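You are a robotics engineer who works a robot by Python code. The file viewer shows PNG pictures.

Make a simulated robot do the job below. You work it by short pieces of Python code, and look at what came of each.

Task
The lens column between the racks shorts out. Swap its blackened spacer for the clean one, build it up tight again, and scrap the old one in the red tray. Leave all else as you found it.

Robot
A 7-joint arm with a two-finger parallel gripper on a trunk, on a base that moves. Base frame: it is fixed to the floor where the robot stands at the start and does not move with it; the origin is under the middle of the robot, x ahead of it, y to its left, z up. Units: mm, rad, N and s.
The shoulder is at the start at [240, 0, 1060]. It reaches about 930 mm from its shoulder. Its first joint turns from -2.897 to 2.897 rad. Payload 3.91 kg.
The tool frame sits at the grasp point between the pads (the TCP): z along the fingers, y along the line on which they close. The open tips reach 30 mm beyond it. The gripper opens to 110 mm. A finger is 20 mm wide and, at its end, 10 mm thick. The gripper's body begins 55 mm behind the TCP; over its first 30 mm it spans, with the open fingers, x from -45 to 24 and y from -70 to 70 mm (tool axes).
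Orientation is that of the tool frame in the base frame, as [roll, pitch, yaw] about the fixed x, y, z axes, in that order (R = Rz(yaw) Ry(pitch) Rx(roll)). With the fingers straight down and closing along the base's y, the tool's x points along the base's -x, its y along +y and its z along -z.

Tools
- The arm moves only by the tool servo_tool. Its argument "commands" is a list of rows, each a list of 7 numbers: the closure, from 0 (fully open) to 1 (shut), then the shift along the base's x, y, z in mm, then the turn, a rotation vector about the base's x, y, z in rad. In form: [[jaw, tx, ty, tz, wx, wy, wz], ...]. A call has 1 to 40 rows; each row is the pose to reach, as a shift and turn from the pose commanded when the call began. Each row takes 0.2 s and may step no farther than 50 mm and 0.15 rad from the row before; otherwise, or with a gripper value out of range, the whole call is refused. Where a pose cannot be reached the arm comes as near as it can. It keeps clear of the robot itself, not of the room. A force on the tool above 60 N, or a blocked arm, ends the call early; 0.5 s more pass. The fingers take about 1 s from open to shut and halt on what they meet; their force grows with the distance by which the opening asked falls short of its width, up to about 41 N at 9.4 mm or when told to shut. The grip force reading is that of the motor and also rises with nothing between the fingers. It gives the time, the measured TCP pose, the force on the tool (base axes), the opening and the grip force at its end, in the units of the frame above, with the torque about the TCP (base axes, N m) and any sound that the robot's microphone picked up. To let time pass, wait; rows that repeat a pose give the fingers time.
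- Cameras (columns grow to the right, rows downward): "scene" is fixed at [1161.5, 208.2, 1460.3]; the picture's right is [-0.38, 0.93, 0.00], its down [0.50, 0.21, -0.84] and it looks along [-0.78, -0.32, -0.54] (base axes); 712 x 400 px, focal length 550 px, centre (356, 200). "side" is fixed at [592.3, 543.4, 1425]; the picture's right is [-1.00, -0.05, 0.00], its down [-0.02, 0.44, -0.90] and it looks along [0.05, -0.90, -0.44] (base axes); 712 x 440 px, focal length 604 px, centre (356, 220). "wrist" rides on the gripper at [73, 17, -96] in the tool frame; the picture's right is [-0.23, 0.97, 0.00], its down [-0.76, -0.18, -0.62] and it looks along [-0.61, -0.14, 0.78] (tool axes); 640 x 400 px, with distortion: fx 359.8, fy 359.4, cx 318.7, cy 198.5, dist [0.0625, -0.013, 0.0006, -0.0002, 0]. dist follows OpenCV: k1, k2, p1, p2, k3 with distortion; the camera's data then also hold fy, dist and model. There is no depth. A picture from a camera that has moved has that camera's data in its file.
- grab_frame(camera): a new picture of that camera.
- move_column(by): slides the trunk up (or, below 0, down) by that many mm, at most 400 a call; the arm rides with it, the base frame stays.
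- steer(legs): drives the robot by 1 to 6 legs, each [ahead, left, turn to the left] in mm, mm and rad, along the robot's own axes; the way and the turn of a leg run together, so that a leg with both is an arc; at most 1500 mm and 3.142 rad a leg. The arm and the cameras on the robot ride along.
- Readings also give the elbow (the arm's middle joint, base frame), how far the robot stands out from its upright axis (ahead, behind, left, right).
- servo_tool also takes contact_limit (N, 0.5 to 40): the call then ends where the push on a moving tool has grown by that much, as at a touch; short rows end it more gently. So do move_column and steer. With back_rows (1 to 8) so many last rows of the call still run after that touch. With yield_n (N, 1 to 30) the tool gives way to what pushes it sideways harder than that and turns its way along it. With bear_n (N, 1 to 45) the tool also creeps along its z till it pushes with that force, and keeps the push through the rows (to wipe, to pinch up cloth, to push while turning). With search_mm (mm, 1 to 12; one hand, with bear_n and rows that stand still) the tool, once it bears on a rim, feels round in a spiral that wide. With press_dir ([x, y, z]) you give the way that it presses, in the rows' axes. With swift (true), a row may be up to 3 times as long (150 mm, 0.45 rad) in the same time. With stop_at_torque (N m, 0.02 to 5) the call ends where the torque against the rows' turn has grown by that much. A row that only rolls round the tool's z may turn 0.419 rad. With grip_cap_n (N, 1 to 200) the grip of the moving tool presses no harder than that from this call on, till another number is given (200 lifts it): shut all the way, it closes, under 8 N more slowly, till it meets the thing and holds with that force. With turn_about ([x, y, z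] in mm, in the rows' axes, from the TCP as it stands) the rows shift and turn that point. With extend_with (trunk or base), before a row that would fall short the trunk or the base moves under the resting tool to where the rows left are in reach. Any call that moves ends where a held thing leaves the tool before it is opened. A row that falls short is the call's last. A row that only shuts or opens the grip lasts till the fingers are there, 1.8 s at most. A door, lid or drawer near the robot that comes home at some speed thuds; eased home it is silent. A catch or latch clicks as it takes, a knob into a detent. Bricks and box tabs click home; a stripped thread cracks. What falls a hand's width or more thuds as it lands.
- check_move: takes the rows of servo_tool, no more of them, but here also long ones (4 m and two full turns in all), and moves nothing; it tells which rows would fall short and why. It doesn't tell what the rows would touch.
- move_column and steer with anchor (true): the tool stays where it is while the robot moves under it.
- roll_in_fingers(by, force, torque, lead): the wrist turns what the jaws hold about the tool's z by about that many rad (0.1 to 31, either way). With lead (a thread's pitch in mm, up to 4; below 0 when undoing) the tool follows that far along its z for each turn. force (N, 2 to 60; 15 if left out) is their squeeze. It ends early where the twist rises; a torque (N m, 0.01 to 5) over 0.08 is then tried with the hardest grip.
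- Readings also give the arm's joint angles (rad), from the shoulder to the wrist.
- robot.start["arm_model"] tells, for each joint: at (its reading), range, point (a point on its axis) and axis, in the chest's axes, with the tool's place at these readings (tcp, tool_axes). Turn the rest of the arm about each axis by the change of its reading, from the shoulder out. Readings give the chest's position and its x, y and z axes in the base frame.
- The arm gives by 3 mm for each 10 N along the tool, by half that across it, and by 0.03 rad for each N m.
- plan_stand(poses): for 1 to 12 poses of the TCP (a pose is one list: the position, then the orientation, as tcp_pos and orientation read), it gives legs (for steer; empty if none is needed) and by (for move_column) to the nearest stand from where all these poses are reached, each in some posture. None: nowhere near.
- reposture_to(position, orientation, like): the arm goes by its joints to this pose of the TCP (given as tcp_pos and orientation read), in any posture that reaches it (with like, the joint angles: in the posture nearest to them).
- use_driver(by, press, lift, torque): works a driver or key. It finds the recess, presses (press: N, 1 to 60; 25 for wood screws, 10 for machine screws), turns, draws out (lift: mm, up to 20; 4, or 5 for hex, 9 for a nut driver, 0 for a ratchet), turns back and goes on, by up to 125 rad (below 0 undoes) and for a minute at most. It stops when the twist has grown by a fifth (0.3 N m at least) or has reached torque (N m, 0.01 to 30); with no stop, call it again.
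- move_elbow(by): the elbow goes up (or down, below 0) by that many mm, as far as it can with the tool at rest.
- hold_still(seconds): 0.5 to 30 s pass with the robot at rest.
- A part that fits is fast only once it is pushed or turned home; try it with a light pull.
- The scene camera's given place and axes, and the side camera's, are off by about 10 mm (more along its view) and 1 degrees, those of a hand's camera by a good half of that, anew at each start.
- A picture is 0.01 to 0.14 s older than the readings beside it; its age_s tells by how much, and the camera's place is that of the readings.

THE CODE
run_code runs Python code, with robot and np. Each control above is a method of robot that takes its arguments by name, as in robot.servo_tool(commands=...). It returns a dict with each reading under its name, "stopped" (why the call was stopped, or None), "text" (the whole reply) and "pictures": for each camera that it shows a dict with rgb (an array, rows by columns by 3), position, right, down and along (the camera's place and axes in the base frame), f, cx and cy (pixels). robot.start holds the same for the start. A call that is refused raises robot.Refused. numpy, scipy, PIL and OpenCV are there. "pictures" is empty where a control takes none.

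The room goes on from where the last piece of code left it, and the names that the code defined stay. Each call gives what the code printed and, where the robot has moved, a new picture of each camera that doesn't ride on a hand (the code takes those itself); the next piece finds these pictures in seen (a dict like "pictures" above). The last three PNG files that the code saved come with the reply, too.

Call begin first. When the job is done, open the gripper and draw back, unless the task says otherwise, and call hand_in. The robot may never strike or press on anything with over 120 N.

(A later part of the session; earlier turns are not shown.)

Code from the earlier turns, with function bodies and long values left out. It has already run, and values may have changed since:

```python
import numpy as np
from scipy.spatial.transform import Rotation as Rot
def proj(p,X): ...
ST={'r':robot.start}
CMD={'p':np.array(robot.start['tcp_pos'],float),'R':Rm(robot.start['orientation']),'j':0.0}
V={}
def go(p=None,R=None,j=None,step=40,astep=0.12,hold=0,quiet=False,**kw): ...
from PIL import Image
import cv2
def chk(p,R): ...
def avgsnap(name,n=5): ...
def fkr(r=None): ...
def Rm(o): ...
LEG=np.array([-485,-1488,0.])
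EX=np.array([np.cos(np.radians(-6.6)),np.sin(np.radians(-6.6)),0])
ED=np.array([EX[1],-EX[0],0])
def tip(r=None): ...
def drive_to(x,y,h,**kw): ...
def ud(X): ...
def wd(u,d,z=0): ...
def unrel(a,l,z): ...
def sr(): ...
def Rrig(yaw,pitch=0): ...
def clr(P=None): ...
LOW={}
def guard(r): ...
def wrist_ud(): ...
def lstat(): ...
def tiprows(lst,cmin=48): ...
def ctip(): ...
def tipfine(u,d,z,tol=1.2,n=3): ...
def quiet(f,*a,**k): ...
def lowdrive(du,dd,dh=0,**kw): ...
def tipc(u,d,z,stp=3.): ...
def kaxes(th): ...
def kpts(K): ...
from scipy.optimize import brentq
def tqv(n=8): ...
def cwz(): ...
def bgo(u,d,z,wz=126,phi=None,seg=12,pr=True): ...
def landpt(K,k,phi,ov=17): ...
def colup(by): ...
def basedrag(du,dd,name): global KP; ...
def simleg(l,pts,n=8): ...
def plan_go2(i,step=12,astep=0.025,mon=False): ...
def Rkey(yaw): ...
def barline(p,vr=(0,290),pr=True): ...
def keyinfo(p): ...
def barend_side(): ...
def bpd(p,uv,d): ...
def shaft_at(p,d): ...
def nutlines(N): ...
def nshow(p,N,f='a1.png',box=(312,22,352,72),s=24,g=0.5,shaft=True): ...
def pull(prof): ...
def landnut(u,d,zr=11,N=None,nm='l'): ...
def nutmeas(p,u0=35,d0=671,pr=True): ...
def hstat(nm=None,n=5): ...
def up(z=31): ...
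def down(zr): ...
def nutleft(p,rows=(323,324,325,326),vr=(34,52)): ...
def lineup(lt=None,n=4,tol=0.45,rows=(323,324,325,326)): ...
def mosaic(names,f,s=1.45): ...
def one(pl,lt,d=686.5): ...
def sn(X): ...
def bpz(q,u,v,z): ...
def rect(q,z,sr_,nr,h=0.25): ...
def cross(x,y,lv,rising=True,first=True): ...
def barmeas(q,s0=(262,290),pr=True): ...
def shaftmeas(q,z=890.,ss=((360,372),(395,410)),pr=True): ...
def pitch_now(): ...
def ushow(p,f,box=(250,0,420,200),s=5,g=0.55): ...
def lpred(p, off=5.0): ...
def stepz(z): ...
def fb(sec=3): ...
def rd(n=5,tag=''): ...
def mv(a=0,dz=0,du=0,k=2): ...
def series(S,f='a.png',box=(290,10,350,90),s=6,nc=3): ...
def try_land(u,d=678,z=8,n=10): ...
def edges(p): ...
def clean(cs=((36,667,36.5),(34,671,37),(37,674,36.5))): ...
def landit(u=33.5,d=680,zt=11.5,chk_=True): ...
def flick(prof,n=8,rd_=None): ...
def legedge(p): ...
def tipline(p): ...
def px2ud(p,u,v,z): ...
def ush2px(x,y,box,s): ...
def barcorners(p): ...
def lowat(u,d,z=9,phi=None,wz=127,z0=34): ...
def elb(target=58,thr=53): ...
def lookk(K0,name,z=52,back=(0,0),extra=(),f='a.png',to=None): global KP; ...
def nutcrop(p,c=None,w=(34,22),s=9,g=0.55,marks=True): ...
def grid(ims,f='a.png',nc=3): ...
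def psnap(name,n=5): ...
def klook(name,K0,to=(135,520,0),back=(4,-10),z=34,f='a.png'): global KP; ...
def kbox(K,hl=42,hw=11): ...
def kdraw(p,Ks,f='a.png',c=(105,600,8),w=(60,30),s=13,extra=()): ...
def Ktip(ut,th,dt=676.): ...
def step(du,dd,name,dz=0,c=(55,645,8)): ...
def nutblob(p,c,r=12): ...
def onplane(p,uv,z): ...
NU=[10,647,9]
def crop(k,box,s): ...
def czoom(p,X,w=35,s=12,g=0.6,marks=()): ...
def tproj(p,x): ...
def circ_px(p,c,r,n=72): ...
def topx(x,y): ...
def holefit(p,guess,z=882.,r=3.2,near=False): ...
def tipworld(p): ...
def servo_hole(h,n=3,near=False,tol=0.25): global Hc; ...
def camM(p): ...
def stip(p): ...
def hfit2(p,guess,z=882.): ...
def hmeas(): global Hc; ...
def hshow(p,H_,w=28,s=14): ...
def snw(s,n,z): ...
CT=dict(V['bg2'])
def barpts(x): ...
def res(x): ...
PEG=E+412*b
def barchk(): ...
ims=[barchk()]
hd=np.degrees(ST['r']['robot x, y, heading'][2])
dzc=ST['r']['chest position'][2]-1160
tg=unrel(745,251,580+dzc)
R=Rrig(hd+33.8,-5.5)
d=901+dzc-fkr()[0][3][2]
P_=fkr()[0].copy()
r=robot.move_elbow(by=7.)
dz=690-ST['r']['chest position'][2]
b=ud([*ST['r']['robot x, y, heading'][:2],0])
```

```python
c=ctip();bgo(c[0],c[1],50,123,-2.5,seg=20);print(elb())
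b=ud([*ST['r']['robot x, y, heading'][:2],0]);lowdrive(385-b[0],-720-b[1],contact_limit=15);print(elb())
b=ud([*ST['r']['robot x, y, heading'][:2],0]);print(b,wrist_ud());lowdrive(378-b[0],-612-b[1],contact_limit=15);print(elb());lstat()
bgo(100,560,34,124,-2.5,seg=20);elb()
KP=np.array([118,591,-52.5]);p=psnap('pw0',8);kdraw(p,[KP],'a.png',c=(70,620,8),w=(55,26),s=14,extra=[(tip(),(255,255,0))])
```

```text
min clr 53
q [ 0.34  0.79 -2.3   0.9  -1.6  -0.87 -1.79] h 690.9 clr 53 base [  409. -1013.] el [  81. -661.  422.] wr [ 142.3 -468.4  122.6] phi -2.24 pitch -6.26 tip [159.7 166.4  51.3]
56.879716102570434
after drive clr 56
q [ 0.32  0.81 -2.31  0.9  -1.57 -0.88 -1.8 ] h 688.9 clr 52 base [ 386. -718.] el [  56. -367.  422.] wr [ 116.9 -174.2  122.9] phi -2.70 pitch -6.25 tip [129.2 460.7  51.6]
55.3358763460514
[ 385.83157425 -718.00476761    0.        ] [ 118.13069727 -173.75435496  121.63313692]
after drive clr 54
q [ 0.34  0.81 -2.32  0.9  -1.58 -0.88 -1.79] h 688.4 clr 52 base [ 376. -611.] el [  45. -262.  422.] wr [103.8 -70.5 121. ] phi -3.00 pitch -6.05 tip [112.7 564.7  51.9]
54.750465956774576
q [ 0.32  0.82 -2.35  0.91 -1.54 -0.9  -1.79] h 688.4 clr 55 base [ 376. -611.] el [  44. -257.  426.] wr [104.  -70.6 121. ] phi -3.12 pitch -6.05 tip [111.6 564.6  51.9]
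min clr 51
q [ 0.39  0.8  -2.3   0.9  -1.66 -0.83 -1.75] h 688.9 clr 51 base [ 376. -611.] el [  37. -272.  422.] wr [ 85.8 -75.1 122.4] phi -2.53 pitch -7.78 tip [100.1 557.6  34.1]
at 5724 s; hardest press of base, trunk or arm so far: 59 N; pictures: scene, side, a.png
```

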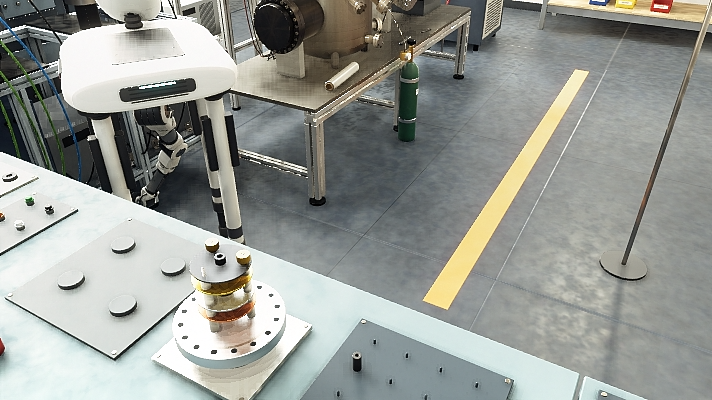

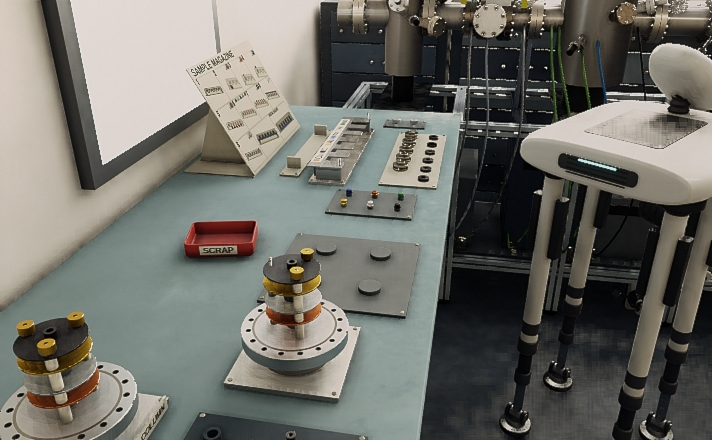

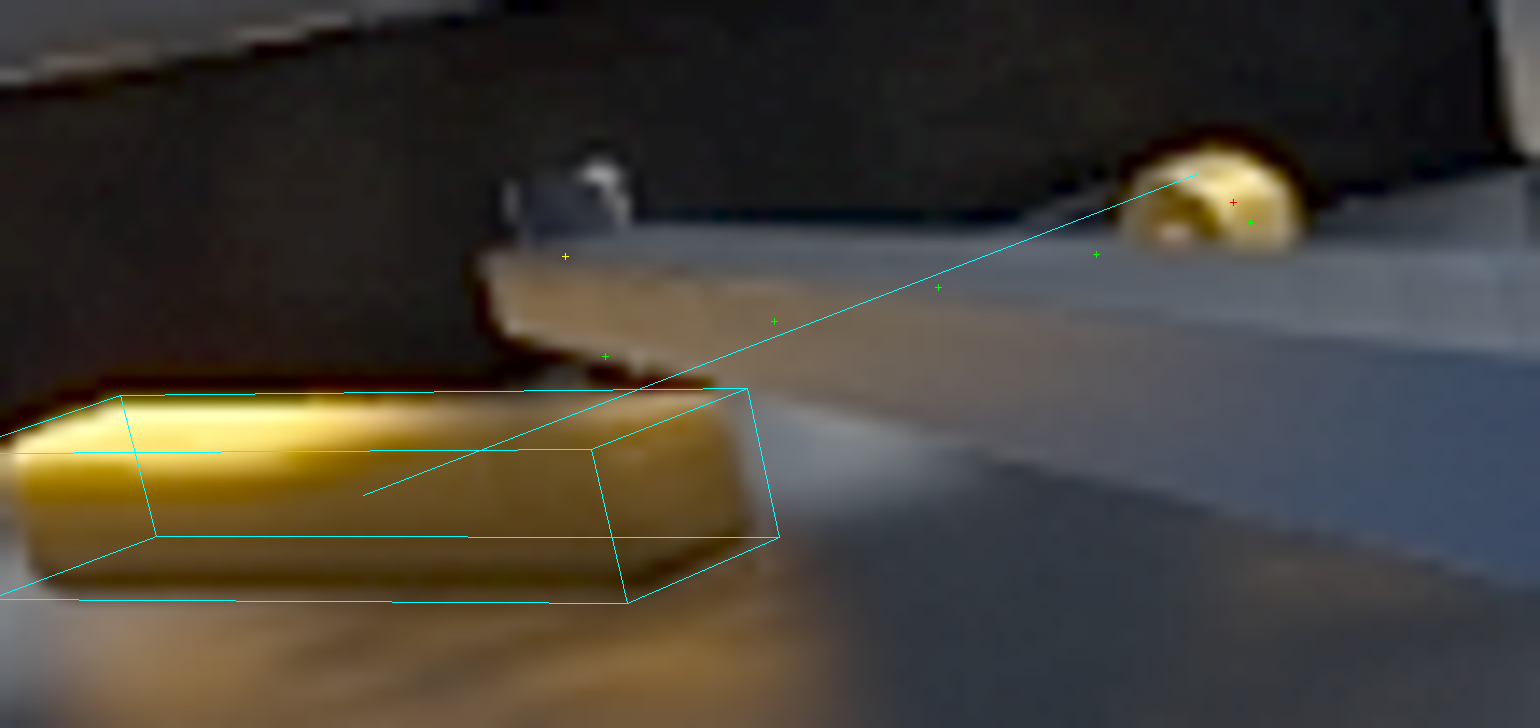

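```python
from scipy.optimize import minimize_scalar
SUP=np.array([[38,6.5,.415],[-38,6.5,.415],[0,141,.17]])
def kax2(th): t=np.radians(th);return np.array([np.sin(t),np.cos(t)]),np.array([np.cos(t),-np.sin(t)])
def kstep(c,nrm,v,mu=0.25,sup=None):
    """key frame (x=n,y=s): contact c, inward normal nrm, pusher velocity v -> contact velocity, omega (ccw)"""
    sup=SUP if sup is None else sup;r=sup[:,:2]-c;pr_=np.stack([-r[:,1],r[:,0]],1);tg=np.array([-nrm[1],nrm[0]])
    def sol(vc):
        o=minimize_scalar(lambda w:(sup[:,2]*np.sqrt(((vc+w*pr_)**2).sum(1)+1e-4)).sum(),bounds=(-.2,.2),method='bounded',options=dict(xatol=1e-7));vi=vc+o.x*pr_;F=(sup[:,2:]*vi/np.sqrt((vi**2).sum(1)+1e-4)[:,None]).sum(0);return o.x,F
    if v@nrm<=0: return np.zeros(2),0.
    w,F=sol(v);ft=F@tg/max(F@nrm,1e-9)
    if abs(ft)<=mu: return v,w
    sg=np.sign(ft);fn=lambda t:(lambda F:F@tg-sg*mu*(F@nrm))(sol(nrm*(v@nrm)+tg*t)[1]);t=brentq(fn,-8,8);vc=nrm*(v@nrm)+tg*t;return vc,sol(vc)[0]
def ksim(K,k,face,dv,mu=0.25,pr=True,sup=None):
    """face=+1: peg on the front face, -1: on the rear face; dv=(du,dd) of the pusher"""
    H=np.array(K[:2],float);th=K[2];s,n=kax2(th);P=H+k*n+face*14*s;dv=np.array(dv,float);N=int(np.linalg.norm(dv))+1
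    for i in range(N):
        s,n=kax2(th);M=np.stack([n,s]);c=M@(P-H);c[1]=face*11;vc,w=kstep(c,np.array([0,-face*1.]),M@dv/N,mu,sup)
        H=H+M.T@(vc+w*np.array([c[1],-c[0]]));th-=np.degrees(w);P=P+dv/N
    s,n=kax2(th)
    if pr: print('H',H.round(1),'th %.1f'%th,'tip',(H+141*s).round(1),'k %.1f'%((P-H)@n))
    return np.array([*H,th])
def nutrel(K,N=None):
    N=np.array(NU[:2] if N is None else N);s,n=kax2(K[2]);T=K[:2]+141*s;return round(float((N-T)@s),1),round(float(-(N-T)@n),1)
print(nutrel(KP))
for k in(-16,-12,-7):
    for dv in[(24,-18),(27,-13),(20,-22)]:
        print(k,dv,end=' ');print('     ',nutrel(ksim(KP,k,1,dv)))
```

```text
(-21.2, 21.3)
-16 (24, -18) H [140.7 576.2] th -62.7 tip [ 15.4 640.9] k -15.5
      (7.6, -2.9)
-16 (27, -13) H [143.6 581.4] th -63.6 tip [ 17.3 644.1] k -15.4
      (7.8, 0.7)
-16 (20, -22) H [138.4 575.6] th -63.1 tip [ 12.6 639.4] k -19.2
      (5.8, -5.6)
-12 (24, -18) H [141.6 574.9] th -59.6 tip [ 20.  646.3] k -11.6
      (8.9, 4.5)
-12 (27, -13) H [144.4 580.3] th -60.9 tip [ 21.2 648.8] k -11.6
      (8.9, 7.0)
-12 (20, -22) H [138.4 571.8] th -58.3 tip [ 18.4 645.8] k -13.1
      (7.8, 3.4)
-7 (24, -18) H [142.1 573.9] th -56.5 tip [ 24.5 651.8] k -6.8
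      (9.5, 12.1)
-7 (27, -13) H [145.1 579.3] th -58.1 tip [ 25.3 653.8] k -6.7
      (9.5, 13.8)
-7 (20, -22) H [138.  569.5] th -54.5 tip [ 23.2 651.3] k -6.9
      (8.3, 11.2)
at 5724 s; hardest press of base, trunk or arm so far: 59 N; pictures: none, as the robot has not moved
```

```python
def railc(P=None):
    P=fkr()[0] if P is None else P;a,b=ud(P[3]),wrist_ud();S=np.linspace(a,b,80)[:,1:]
    return np.hypot(np.maximum(-S[:,0],0),np.maximum(178-S[:,1],0)).min()
def peg(): r=ST['r'];return ud(np.array(r['tcp_pos'])+Rm(r['orientation']).apply(PEG))
def end_for_peg(P,phi): f=np.radians(phi);return np.array(P[:2])+11.8*np.array([np.sin(f),np.cos(f)])+[0,3.0]
s_,n_=kax2(KP[2]);P=KP[:2]-8.5*n_+18*s_;E=end_for_peg(P,-2.5);print(P.round(1),E.round(1))
bgo(E[0],590,33,115,-2.5,seg=12);elb();print(railc())
bgo(E[0],E[1],33,114,-2.5,seg=8);elb();print(railc())
quiet(tipfine,E[0],E[1],30,1.2,2);ims=[]
for z in (24,20,17,15):
    quiet(tipc,*ctip()[:2],z);print(z,ud(tip()).round(1),tqv(2),wrist_ud().round(0),'rail %.0f clr %.0f'%(railc(),clr()))
    if z in(24,15): ims.append(kdraw(psnap('px%d'%z),[KP],None,c=(65,620,8),w=(55,24),s=8))
grid(ims,nc=2)
```

```text
[ 98.5 595.2] [ 98. 610.]
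min clr 46
q [ 0.21  0.77 -2.23  0.67 -1.68 -0.85 -1.6 ] h 688.7 clr 46 base [ 376. -611.] el [  74. -244.  415.] wr [ 81.5 -44.  114.3] phi -2.45 pitch -7.29 tip [ 96.6 589.4  31.4]
70.41447305760354
min clr 47
q [ 0.08  0.77 -2.24  0.54 -1.61 -0.87 -1.52] h 688.2 clr 47 base [ 376. -611.] el [  97. -225.  415.] wr [ 83.7 -25.9 113.5] phi -2.45 pitch -7.29 tip [ 98.8 607.6  30.6]
55.09881251433279
24 [ 94.5 610.5  22.5] [0.284 0.03  0.367] [ 80. -22. 112.] rail 55 clr 46
20 [ 95.3 610.3  19.3] [ 0.213 -0.025  0.247] [ 81. -22. 113.] rail 54 clr 46
17 [ 95.7 610.9  19.4] [ 0.021 -0.03   0.821] [ 83. -21. 112.] rail 54 clr 45
15 [ 94.6 610.4  17.3] [-0.165 -0.045  0.519] [ 81. -22. 112.] rail 54 clr 44
at 5741 s; hardest press of base, trunk or arm so far: 59 N; pictures: scene, side, a.png
```

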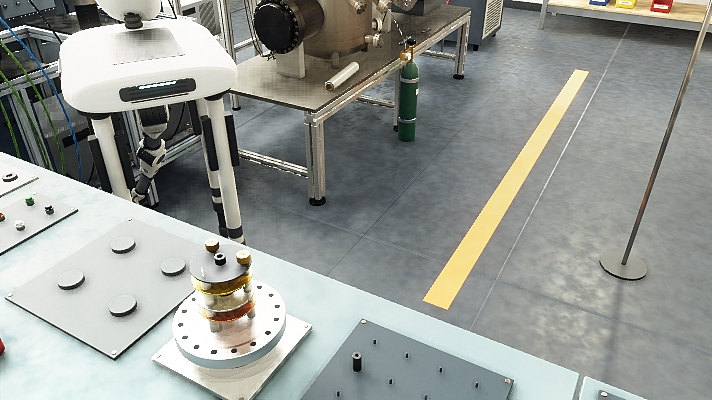

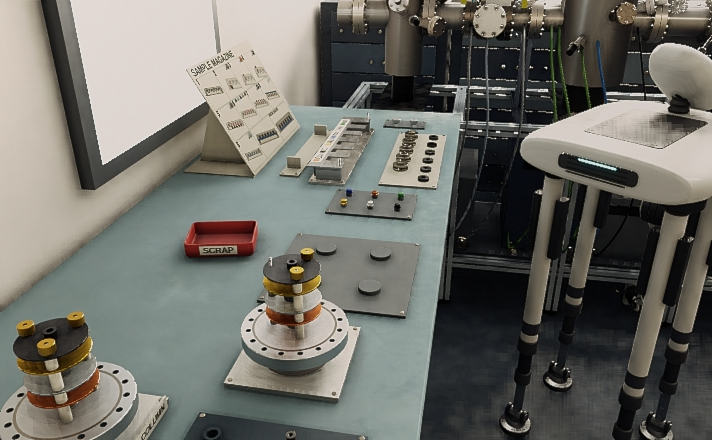

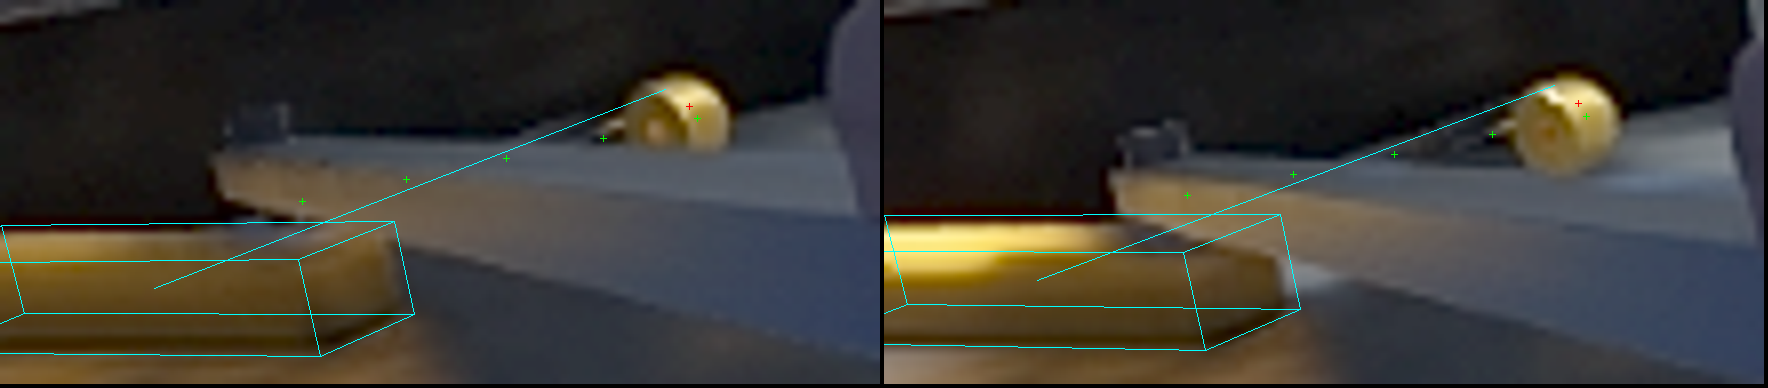

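```python
c=ctip();quiet(tiprows,[(1,0,1.5),(2,0,3),(2,0,3)],cmin=41);print(ud(tip()).round(1),tqv(2));ims=[]
def pstep(du,dd,name,dz=0,dK=None,c=(75,620,8),w=(55,24),s=8,stp=2.):
    global KP
    e=np.array([du,dd,dz],float);k=max(2,int(np.ceil(np.linalg.norm(e)/stp)));quiet(tiprows,[tuple(e*(i+1)/k) for i in range(k)]+[tuple(e)]*2,cmin=41)
    print(name,'end',ud(tip()).round(1),tqv(2),'clr %.0f rail %.0f'%(clr(),railc()))
    if dK is not None: KP=KP+dK
    ims.append(kdraw(psnap(name),[KP],None,c=c,w=w,s=s));elb()
pstep(8,-6,'py1',dK=[5,-3.8,0]);pstep(8,-6,'py2',dK=[8,-6,0]);pstep(8,-6,'py3',dK=[8,-6,0])
grid(ims,nc=2);lstat()
```

```text
[ 97.  610.7  18.1] [-0.08  -0.2    0.553]
py1 end [105.9 603.4  18.3] [-0.094 -0.2   -0.075] clr 47 rail 59
py2 end [115.  598.6  17.9] [-0.095 -0.135  0.185] clr 49 rail 63
py3 end [122.1 592.8  18.2] [-0.124 -0.165  0.559] clr 46 rail 69
q [ 0.1   0.8  -2.35  0.67 -1.44 -0.9  -1.64] h 689.3 clr 52 base [ 376. -611.] el [  88. -224.  422.] wr [108.3 -39.9 111.4] phi -2.56 pitch -8.20 tip [122.2 592.2  18.5]
at 5753 s; hardest press of base, trunk or arm so far: 59 N; pictures: scene, side, a.png
```

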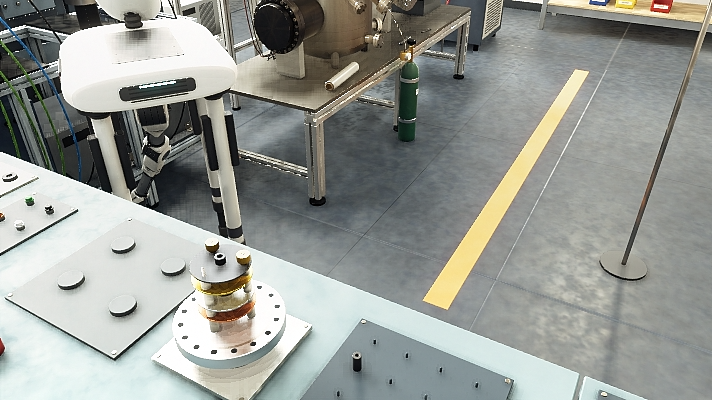

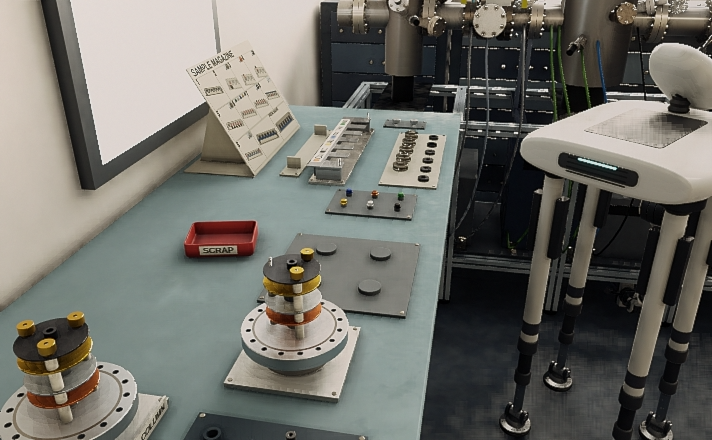

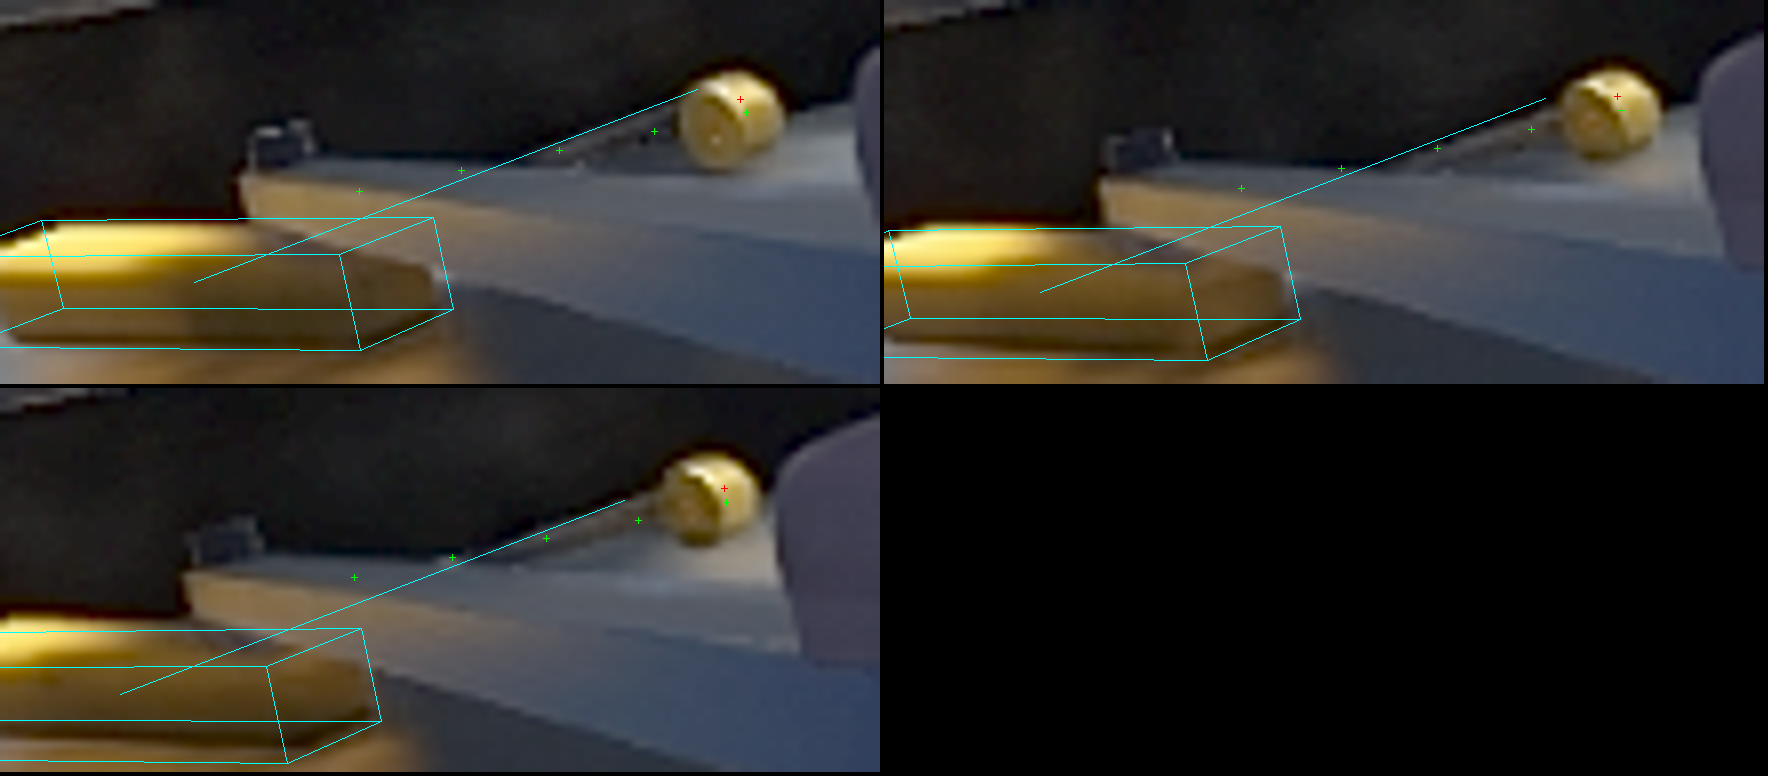

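```python
ims=[];pstep(8,-6,'py4',dK=[8,-6,0],c=(50,640,8),w=(35,20),s=20)
grid(ims,nc=1);lstat();print(KP,kpts(KP)['tip'])
```

```text
py4 end [132.3 585.5  17.2] [-0.159 -0.07  -0.505] clr 45 rail 75
q [ 0.12  0.81 -2.36  0.72 -1.43 -0.9  -1.69] h 689.4 clr 53 base [ 376. -611.] el [  83. -227.  423.] wr [116.1 -45.7 112.2] phi -2.47 pitch -8.36 tip [131.1 586.1  17.7]
[147.  569.2 -52.5] [ -525.38358122 -2142.73285584     8.        ]
at 5756 s; hardest press of base, trunk or arm so far: 59 N; pictures: scene, side, a.png
```

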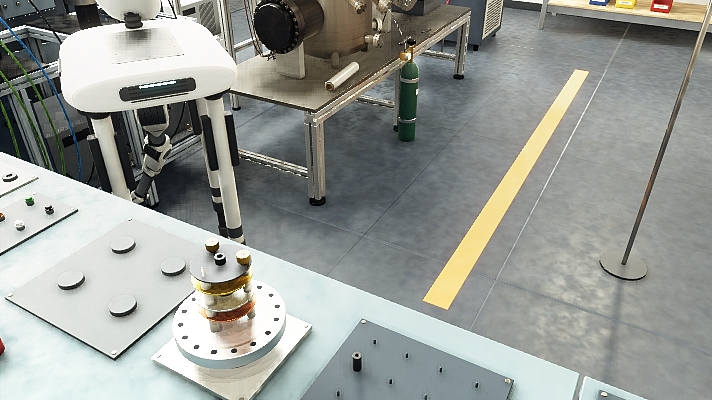

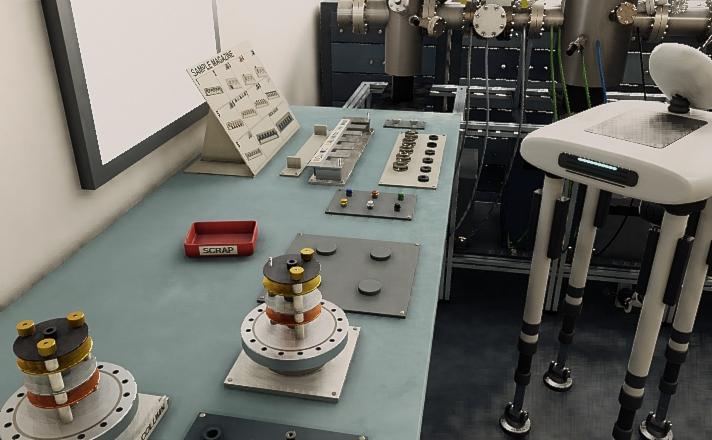

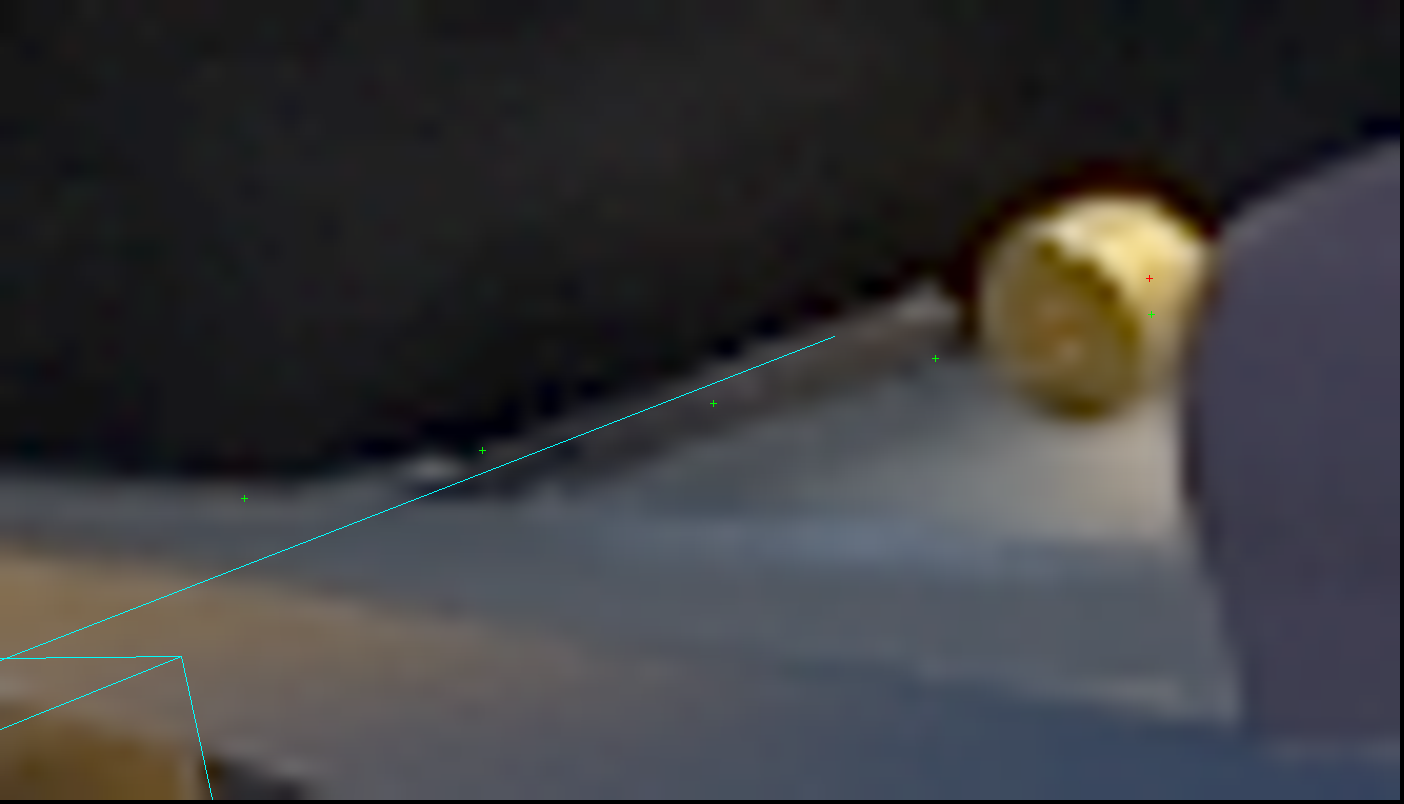

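```python
c=ctip();quiet(tiprows,[(-1,0.8,0),(-2,1.6,0),(-2,1.6,4),(-2,1.6,9),(-2,1.6,15),(-2,1.6,15)],cmin=41);elb()
bgo(95,555,30,122,-3,seg=15);elb();bgo(70,500,14,122,-5,seg=15);elb()
V['pz0']=avgsnap('pz0',12)
def rectv(p,ur=(-25,70),zr=(-16,26),d=679.,s=9,g=0.5):
    """the picture as it falls on the plinth's plane"""
    us=np.arange(ur[1],ur[0],-1/s);zs=np.arange(zr[1],zr[0],-1/s);U,Z=np.meshgrid(us,zs);X=LEG+U[...,None]*EX+d*ED+Z[...,None]*np.array([0,0,1.])
    Y=(X.reshape(-1,3)-p['position'])@camM(p);K=np.array([[p['f'],0,p['cx']],[0,p['fy'],p['cy']],[0,0,1]]);uv=cv2.projectPoints(Y,np.zeros(3),np.zeros(3),K,np.array(p['dist']))[0].reshape(*U.shape,2).astype(np.float32)
    a=cv2.remap(p['rgb'],uv[...,0],uv[...,1],cv2.INTER_CUBIC);a=(255*(a/255.)**g).astype(np.uint8)
    for u in range(int(np.ceil(ur[0]/10))*10,int(ur[1])+1,10):
        for z in range(int(np.ceil(zr[0]/10))*10,int(zr[1])+1,10): cv2.drawMarker(a,(int((ur[1]-u)*s),int((zr[1]-z)*s)),(0,255,0) if (z==0) else (0,140,255),cv2.MARKER_CROSS,9 if u==0 else 4,1)
    return a
ims=[]
for k in ['pq1','pr2','ps1','pv0','py4','pz0']:
    print(k,ud(V[k]['position']).round(0));ims.append(rectv(V[k]))
grid(ims,nc=2)
```

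```text
min clr 49
q [ 0.4   0.8  -2.3   0.9  -1.66 -0.83 -1.75] h 688.2 clr 49 base [ 376. -611.] el [  38. -275.  420.] wr [ 86.1 -76.6 120.1] phi -2.99 pitch -7.90 tip [ 95.2 556.1  30.7]
min clr 44
q [ 0.61  0.81 -2.4   1.08 -1.65 -0.82 -1.87] h 687.3 clr 44 base [ 376. -611.] el [   9. -321.  421.] wr [  82.7 -130.1  121.9] phi -4.96 pitch -9.69 tip [ 70.3 499.4  12.7]
pq1 [181.  55. 126.]
pr2 [164.  73. 126.]
ps1 [164. -37. 126.]
pv0 [189.  57. 129.]
py4 [203.  54. 117.]
pz0 [165. -27. 123.]
at 5769 s; hardest press of base, trunk or arm so far: 59 N; pictures: scene, side, a.png
```

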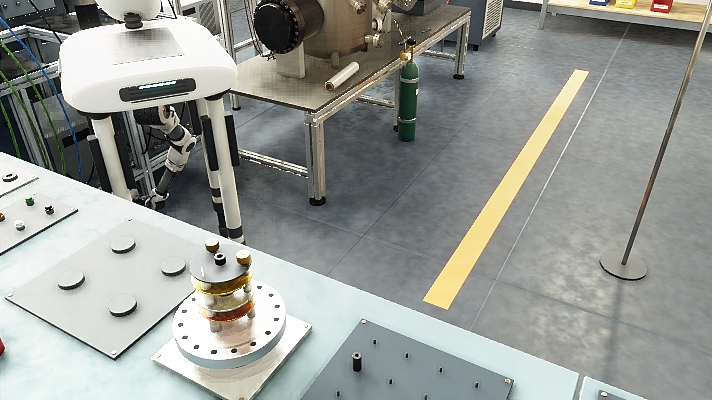

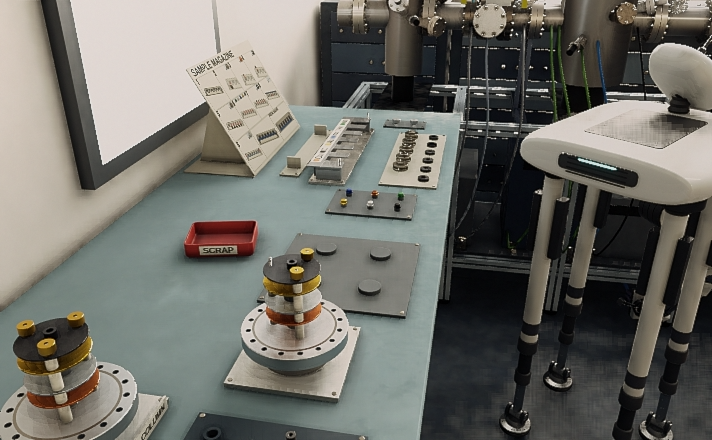

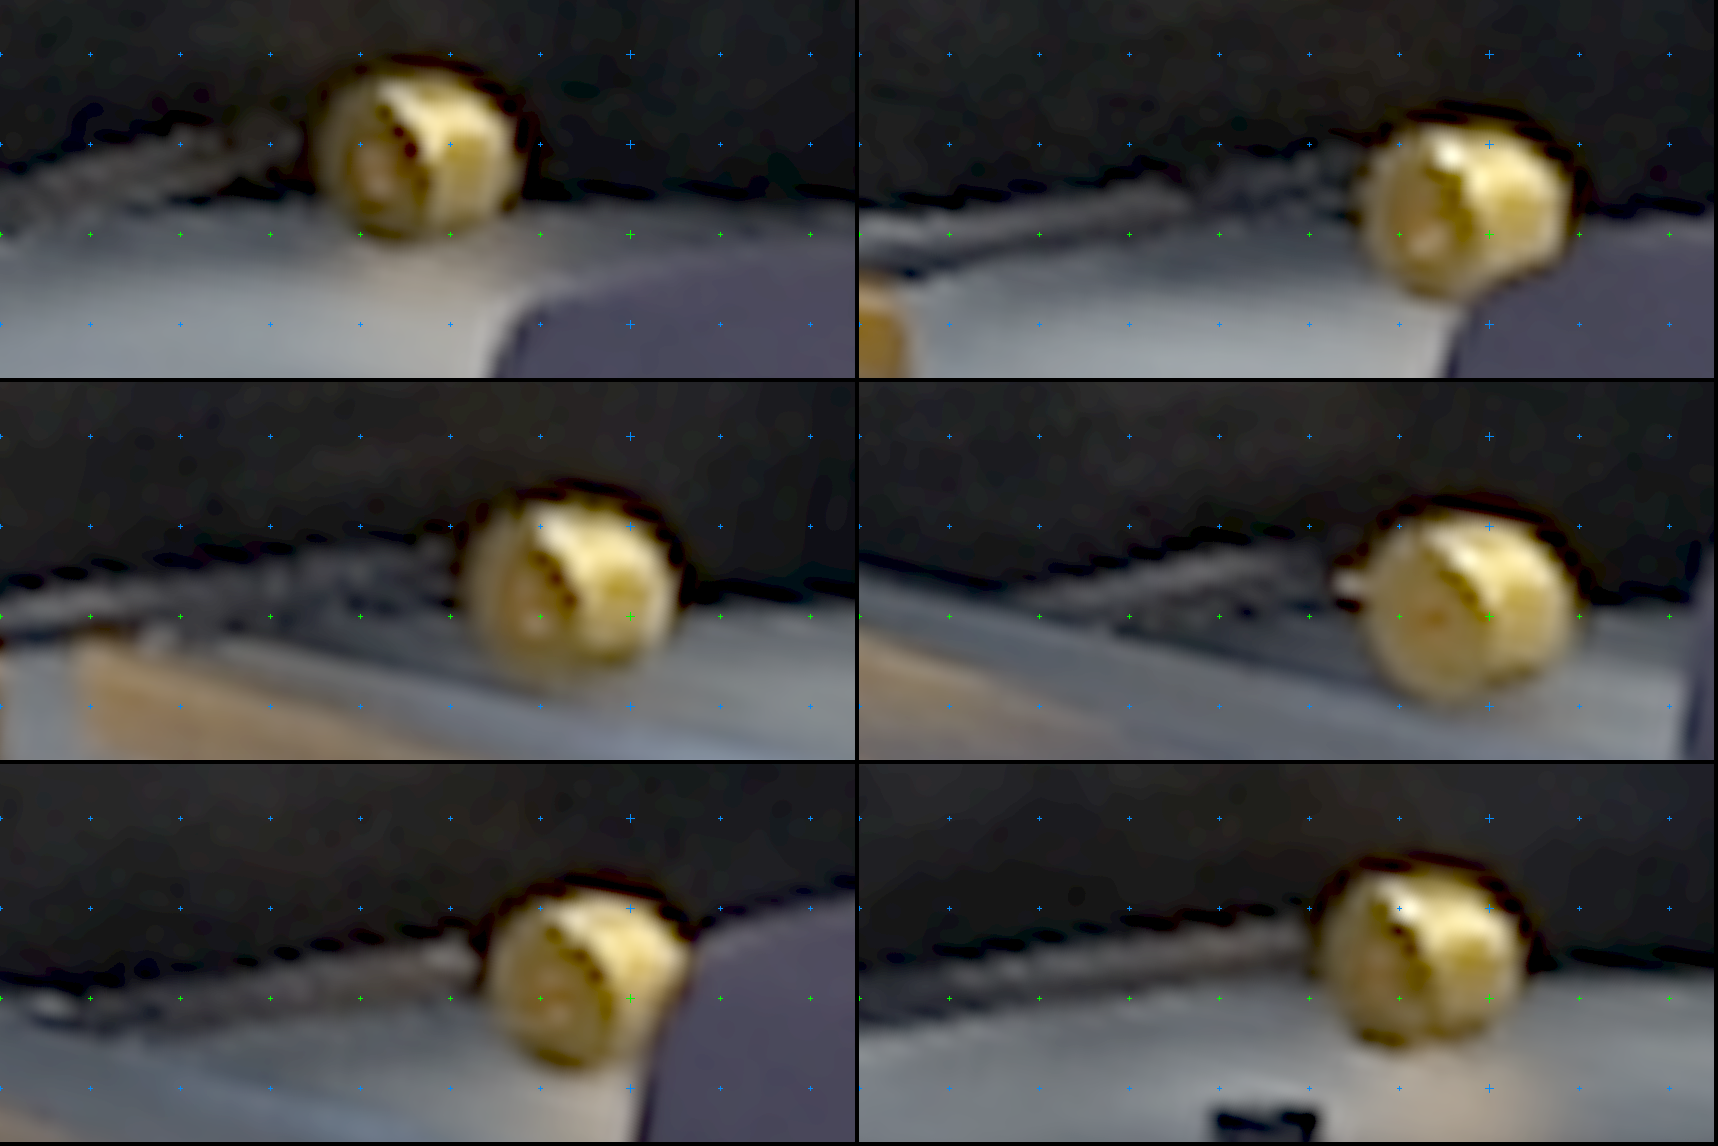

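```python
NU=[14,643,9]
bgo(125,470,14,122,0,seg=15);elb();p=psnap('pz1',12)
a=rectv(p,ur=(-10,200),zr=(-35,26),s=8);print(ud(p['position']))
def rmark(a,p,X,ur,zr,s,col,d=679.):
    o=ud(p['position']);Y=ud(X);t=(d-o[1])/(Y[1]-o[1]);Z=o+t*(Y-o);return int((ur[1]-Z[0])*s),int((zr[1]-Z[2])*s)
def rkey(a,p,K,ur,zr,s,col=(0,255,255)):
    s_,n_=kaxes(K[2]);c=wd(K[0],K[1],8);P_=[]
    for a1 in(-37.5,37.5):
        for b1 in(-6.5,6.5):
            for z1 in(-3.5,3.5):
                for t in np.arange(0,6.28,0.4):
                    for e in(-.8,-.4,0,.4,.8,1.3,-1.3): P_.append(rmark(a,p,c+n_*(a1+4.5*np.cos(t)*np.cos(e))+s_*(b1+4.5*np.sin(t)*np.cos(e))+[0,0,z1+4.5*np.sin(e)],ur,zr,s,col))
    cv2.polylines(a,[cv2.convexHull(np.array(P_,np.int32))],True,col,1);cv2.line(a,rmark(a,p,c+11*s_,ur,zr,s,col),rmark(a,p,c+141*s_,ur,zr,s,col),col,1)
    cv2.circle(a,rmark(a,p,wd(*NU),ur,zr,s,col),int(9.5*s),(255,0,0),1);return a
KP=np.array([146.5,570,-55.5]);b=rkey(a.copy(),p,KP,(-10,200),(-35,26),8);grid([a,b],nc=1)
```

```text
min clr 44
q [ 0.66  0.84 -2.5   1.16 -1.71 -0.85 -1.86] h 688.5 clr 46 base [ 376. -611.] el [  -1. -332.  428.] wr [  82.9 -158.7  121.6] phi -0.03 pitch -9.69 tip [124.7 469.5  12.2]
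[174.22028074 -62.94151077 122.3       ]
at 5774 s; hardest press of base, trunk or arm so far: 59 N; pictures: scene, side, a.png
```

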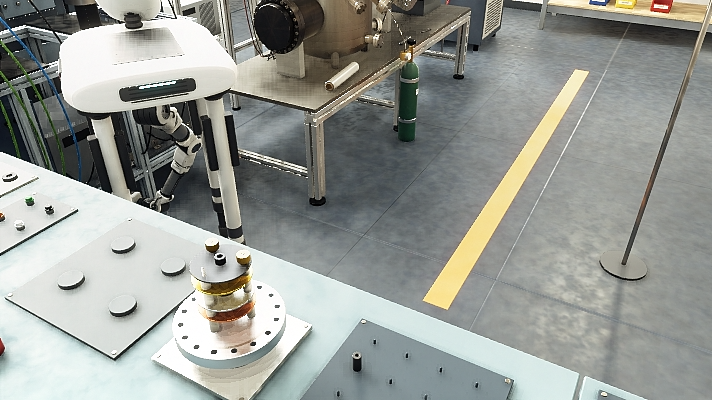

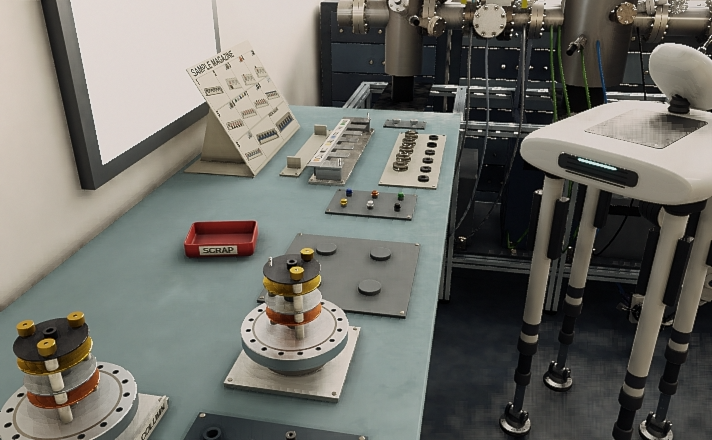

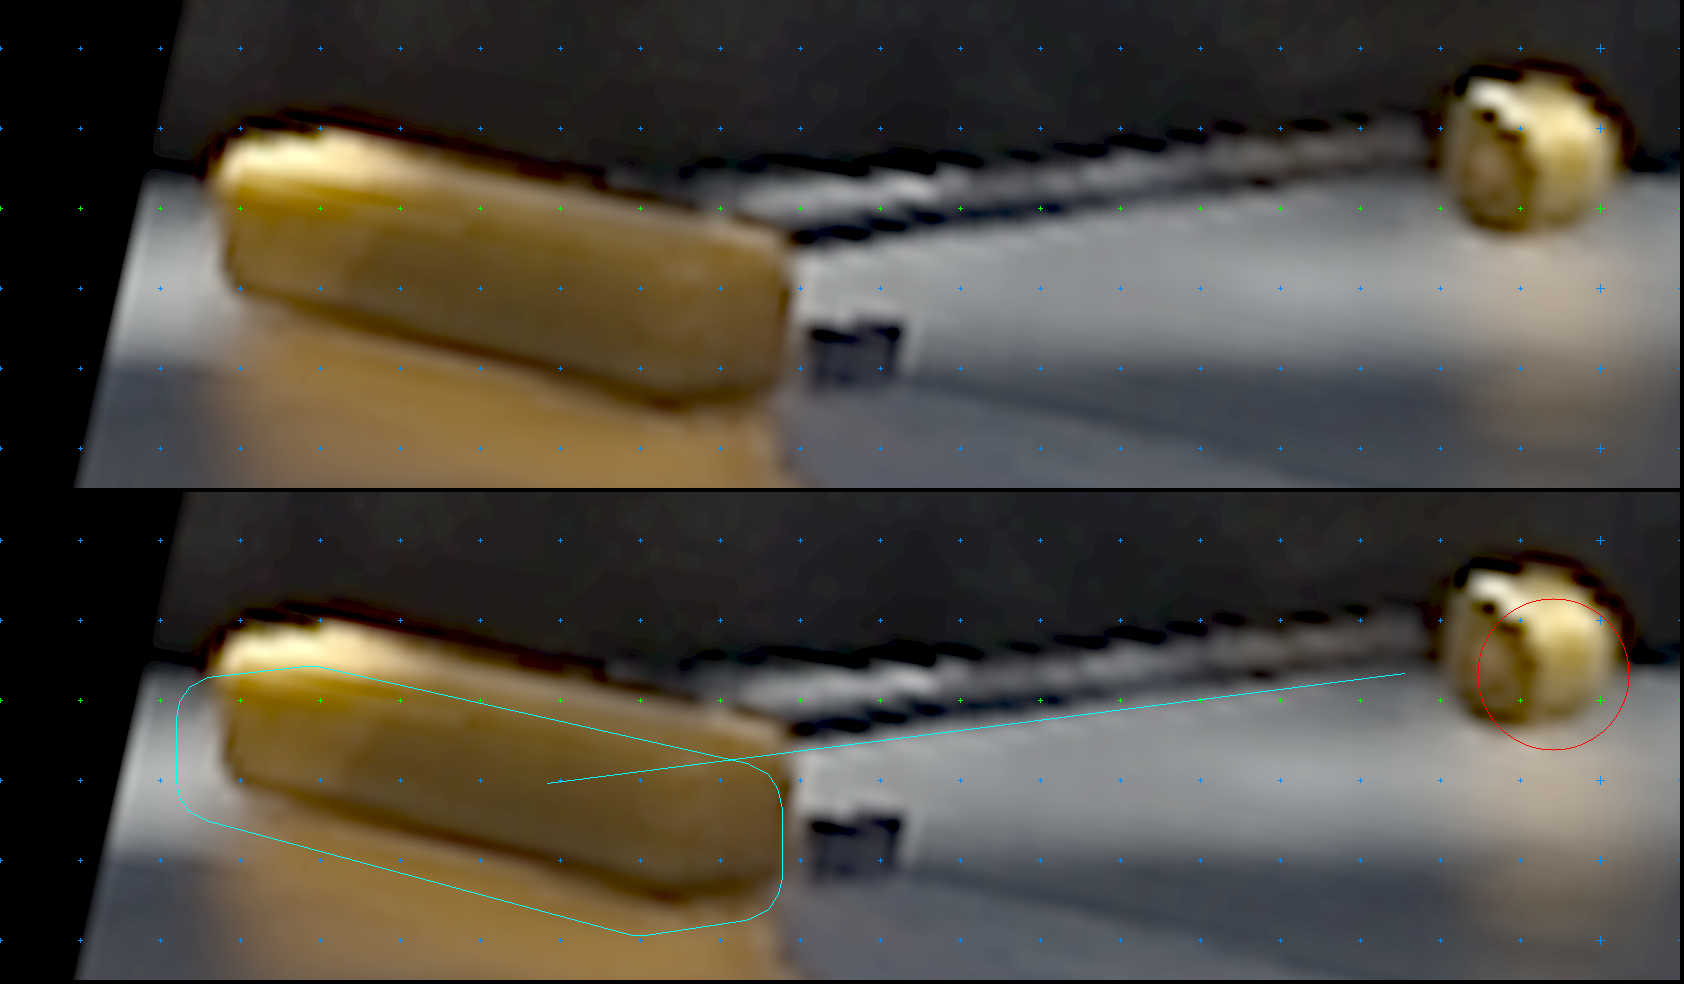

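```python
KP=np.array([143.5,574,-56.]);NU=[16,643,9];print(nutrel(KP))
def pegdown(P,phi,wz=116,z=20,z0=31,pr=True):
    E=end_for_peg(P,phi);c=ctip()
    if c[2]<z0-2: quiet(tipc,c[0],c[1],z0)
    elb();quiet(bgo,E[0],E[1],z0,wz,phi,seg=15,pr=False);elb();quiet(tipfine,E[0],E[1],z0-3,1.2,2)
    c=ctip();dz=z-ud(tip())[2];quiet(tiprows,[(0,0,dz*(i+1)/4) for i in range(4)]+[(0,0,dz)]*2,cmin=41)
    if pr: print('peg',peg().round(1),'wanted',np.round(P,1),'end z %.1f'%ud(tip())[2],tqv(2),'clr %.0f rail %.0f'%(clr(),railc()))
def nview(name,ur=(-15,75),zr=(-12,26),n=8,s=9): V[name]=avgsnap(name,n);return rectv(V[name],ur,zr,s=s)
def pmove(du,dd,dz=0,stp=1.5):
    e=np.array([du,dd,dz],float);k=max(2,int(np.ceil(np.linalg.norm(e)/stp)));quiet(tiprows,[tuple(e*(i+1)/k) for i in range(k)]+[tuple(e)]*2,cmin=41)
    print('peg',peg().round(1),tqv(2),'clr %.0f rail %.0f'%(clr(),railc()));elb()
s_,n_=kax2(KP[2]);pegdown(KP[:2]-17*n_+18*s_,-1,z=20)
ims=[nview('qa0')]
for i in range(3): pmove(*(-s_*(7 if i==0 else 3.5)));ims.append(nview('qa%d'%(i+1)))
grid(ims,nc=2)
```

```text
(3.3, 14.1)
peg [118.3 571.8  23.8] wanted [119.1 570. ] end z 22.1 [0.269 0.01  0.111] clr 49 rail 75
peg [122.  568.8  23. ] [0.271 0.02  0.286] clr 49 rail 78
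peg [126.7 566.3  23.6] [ 0.291 -0.02   0.252] clr 50 rail 79
peg [129.5 565.4  25.9] [ 0.311 -0.05   0.203] clr 50 rail 79
at 5799 s; hardest press of base, trunk or arm so far: 59 N; pictures: scene, side, a.png
```

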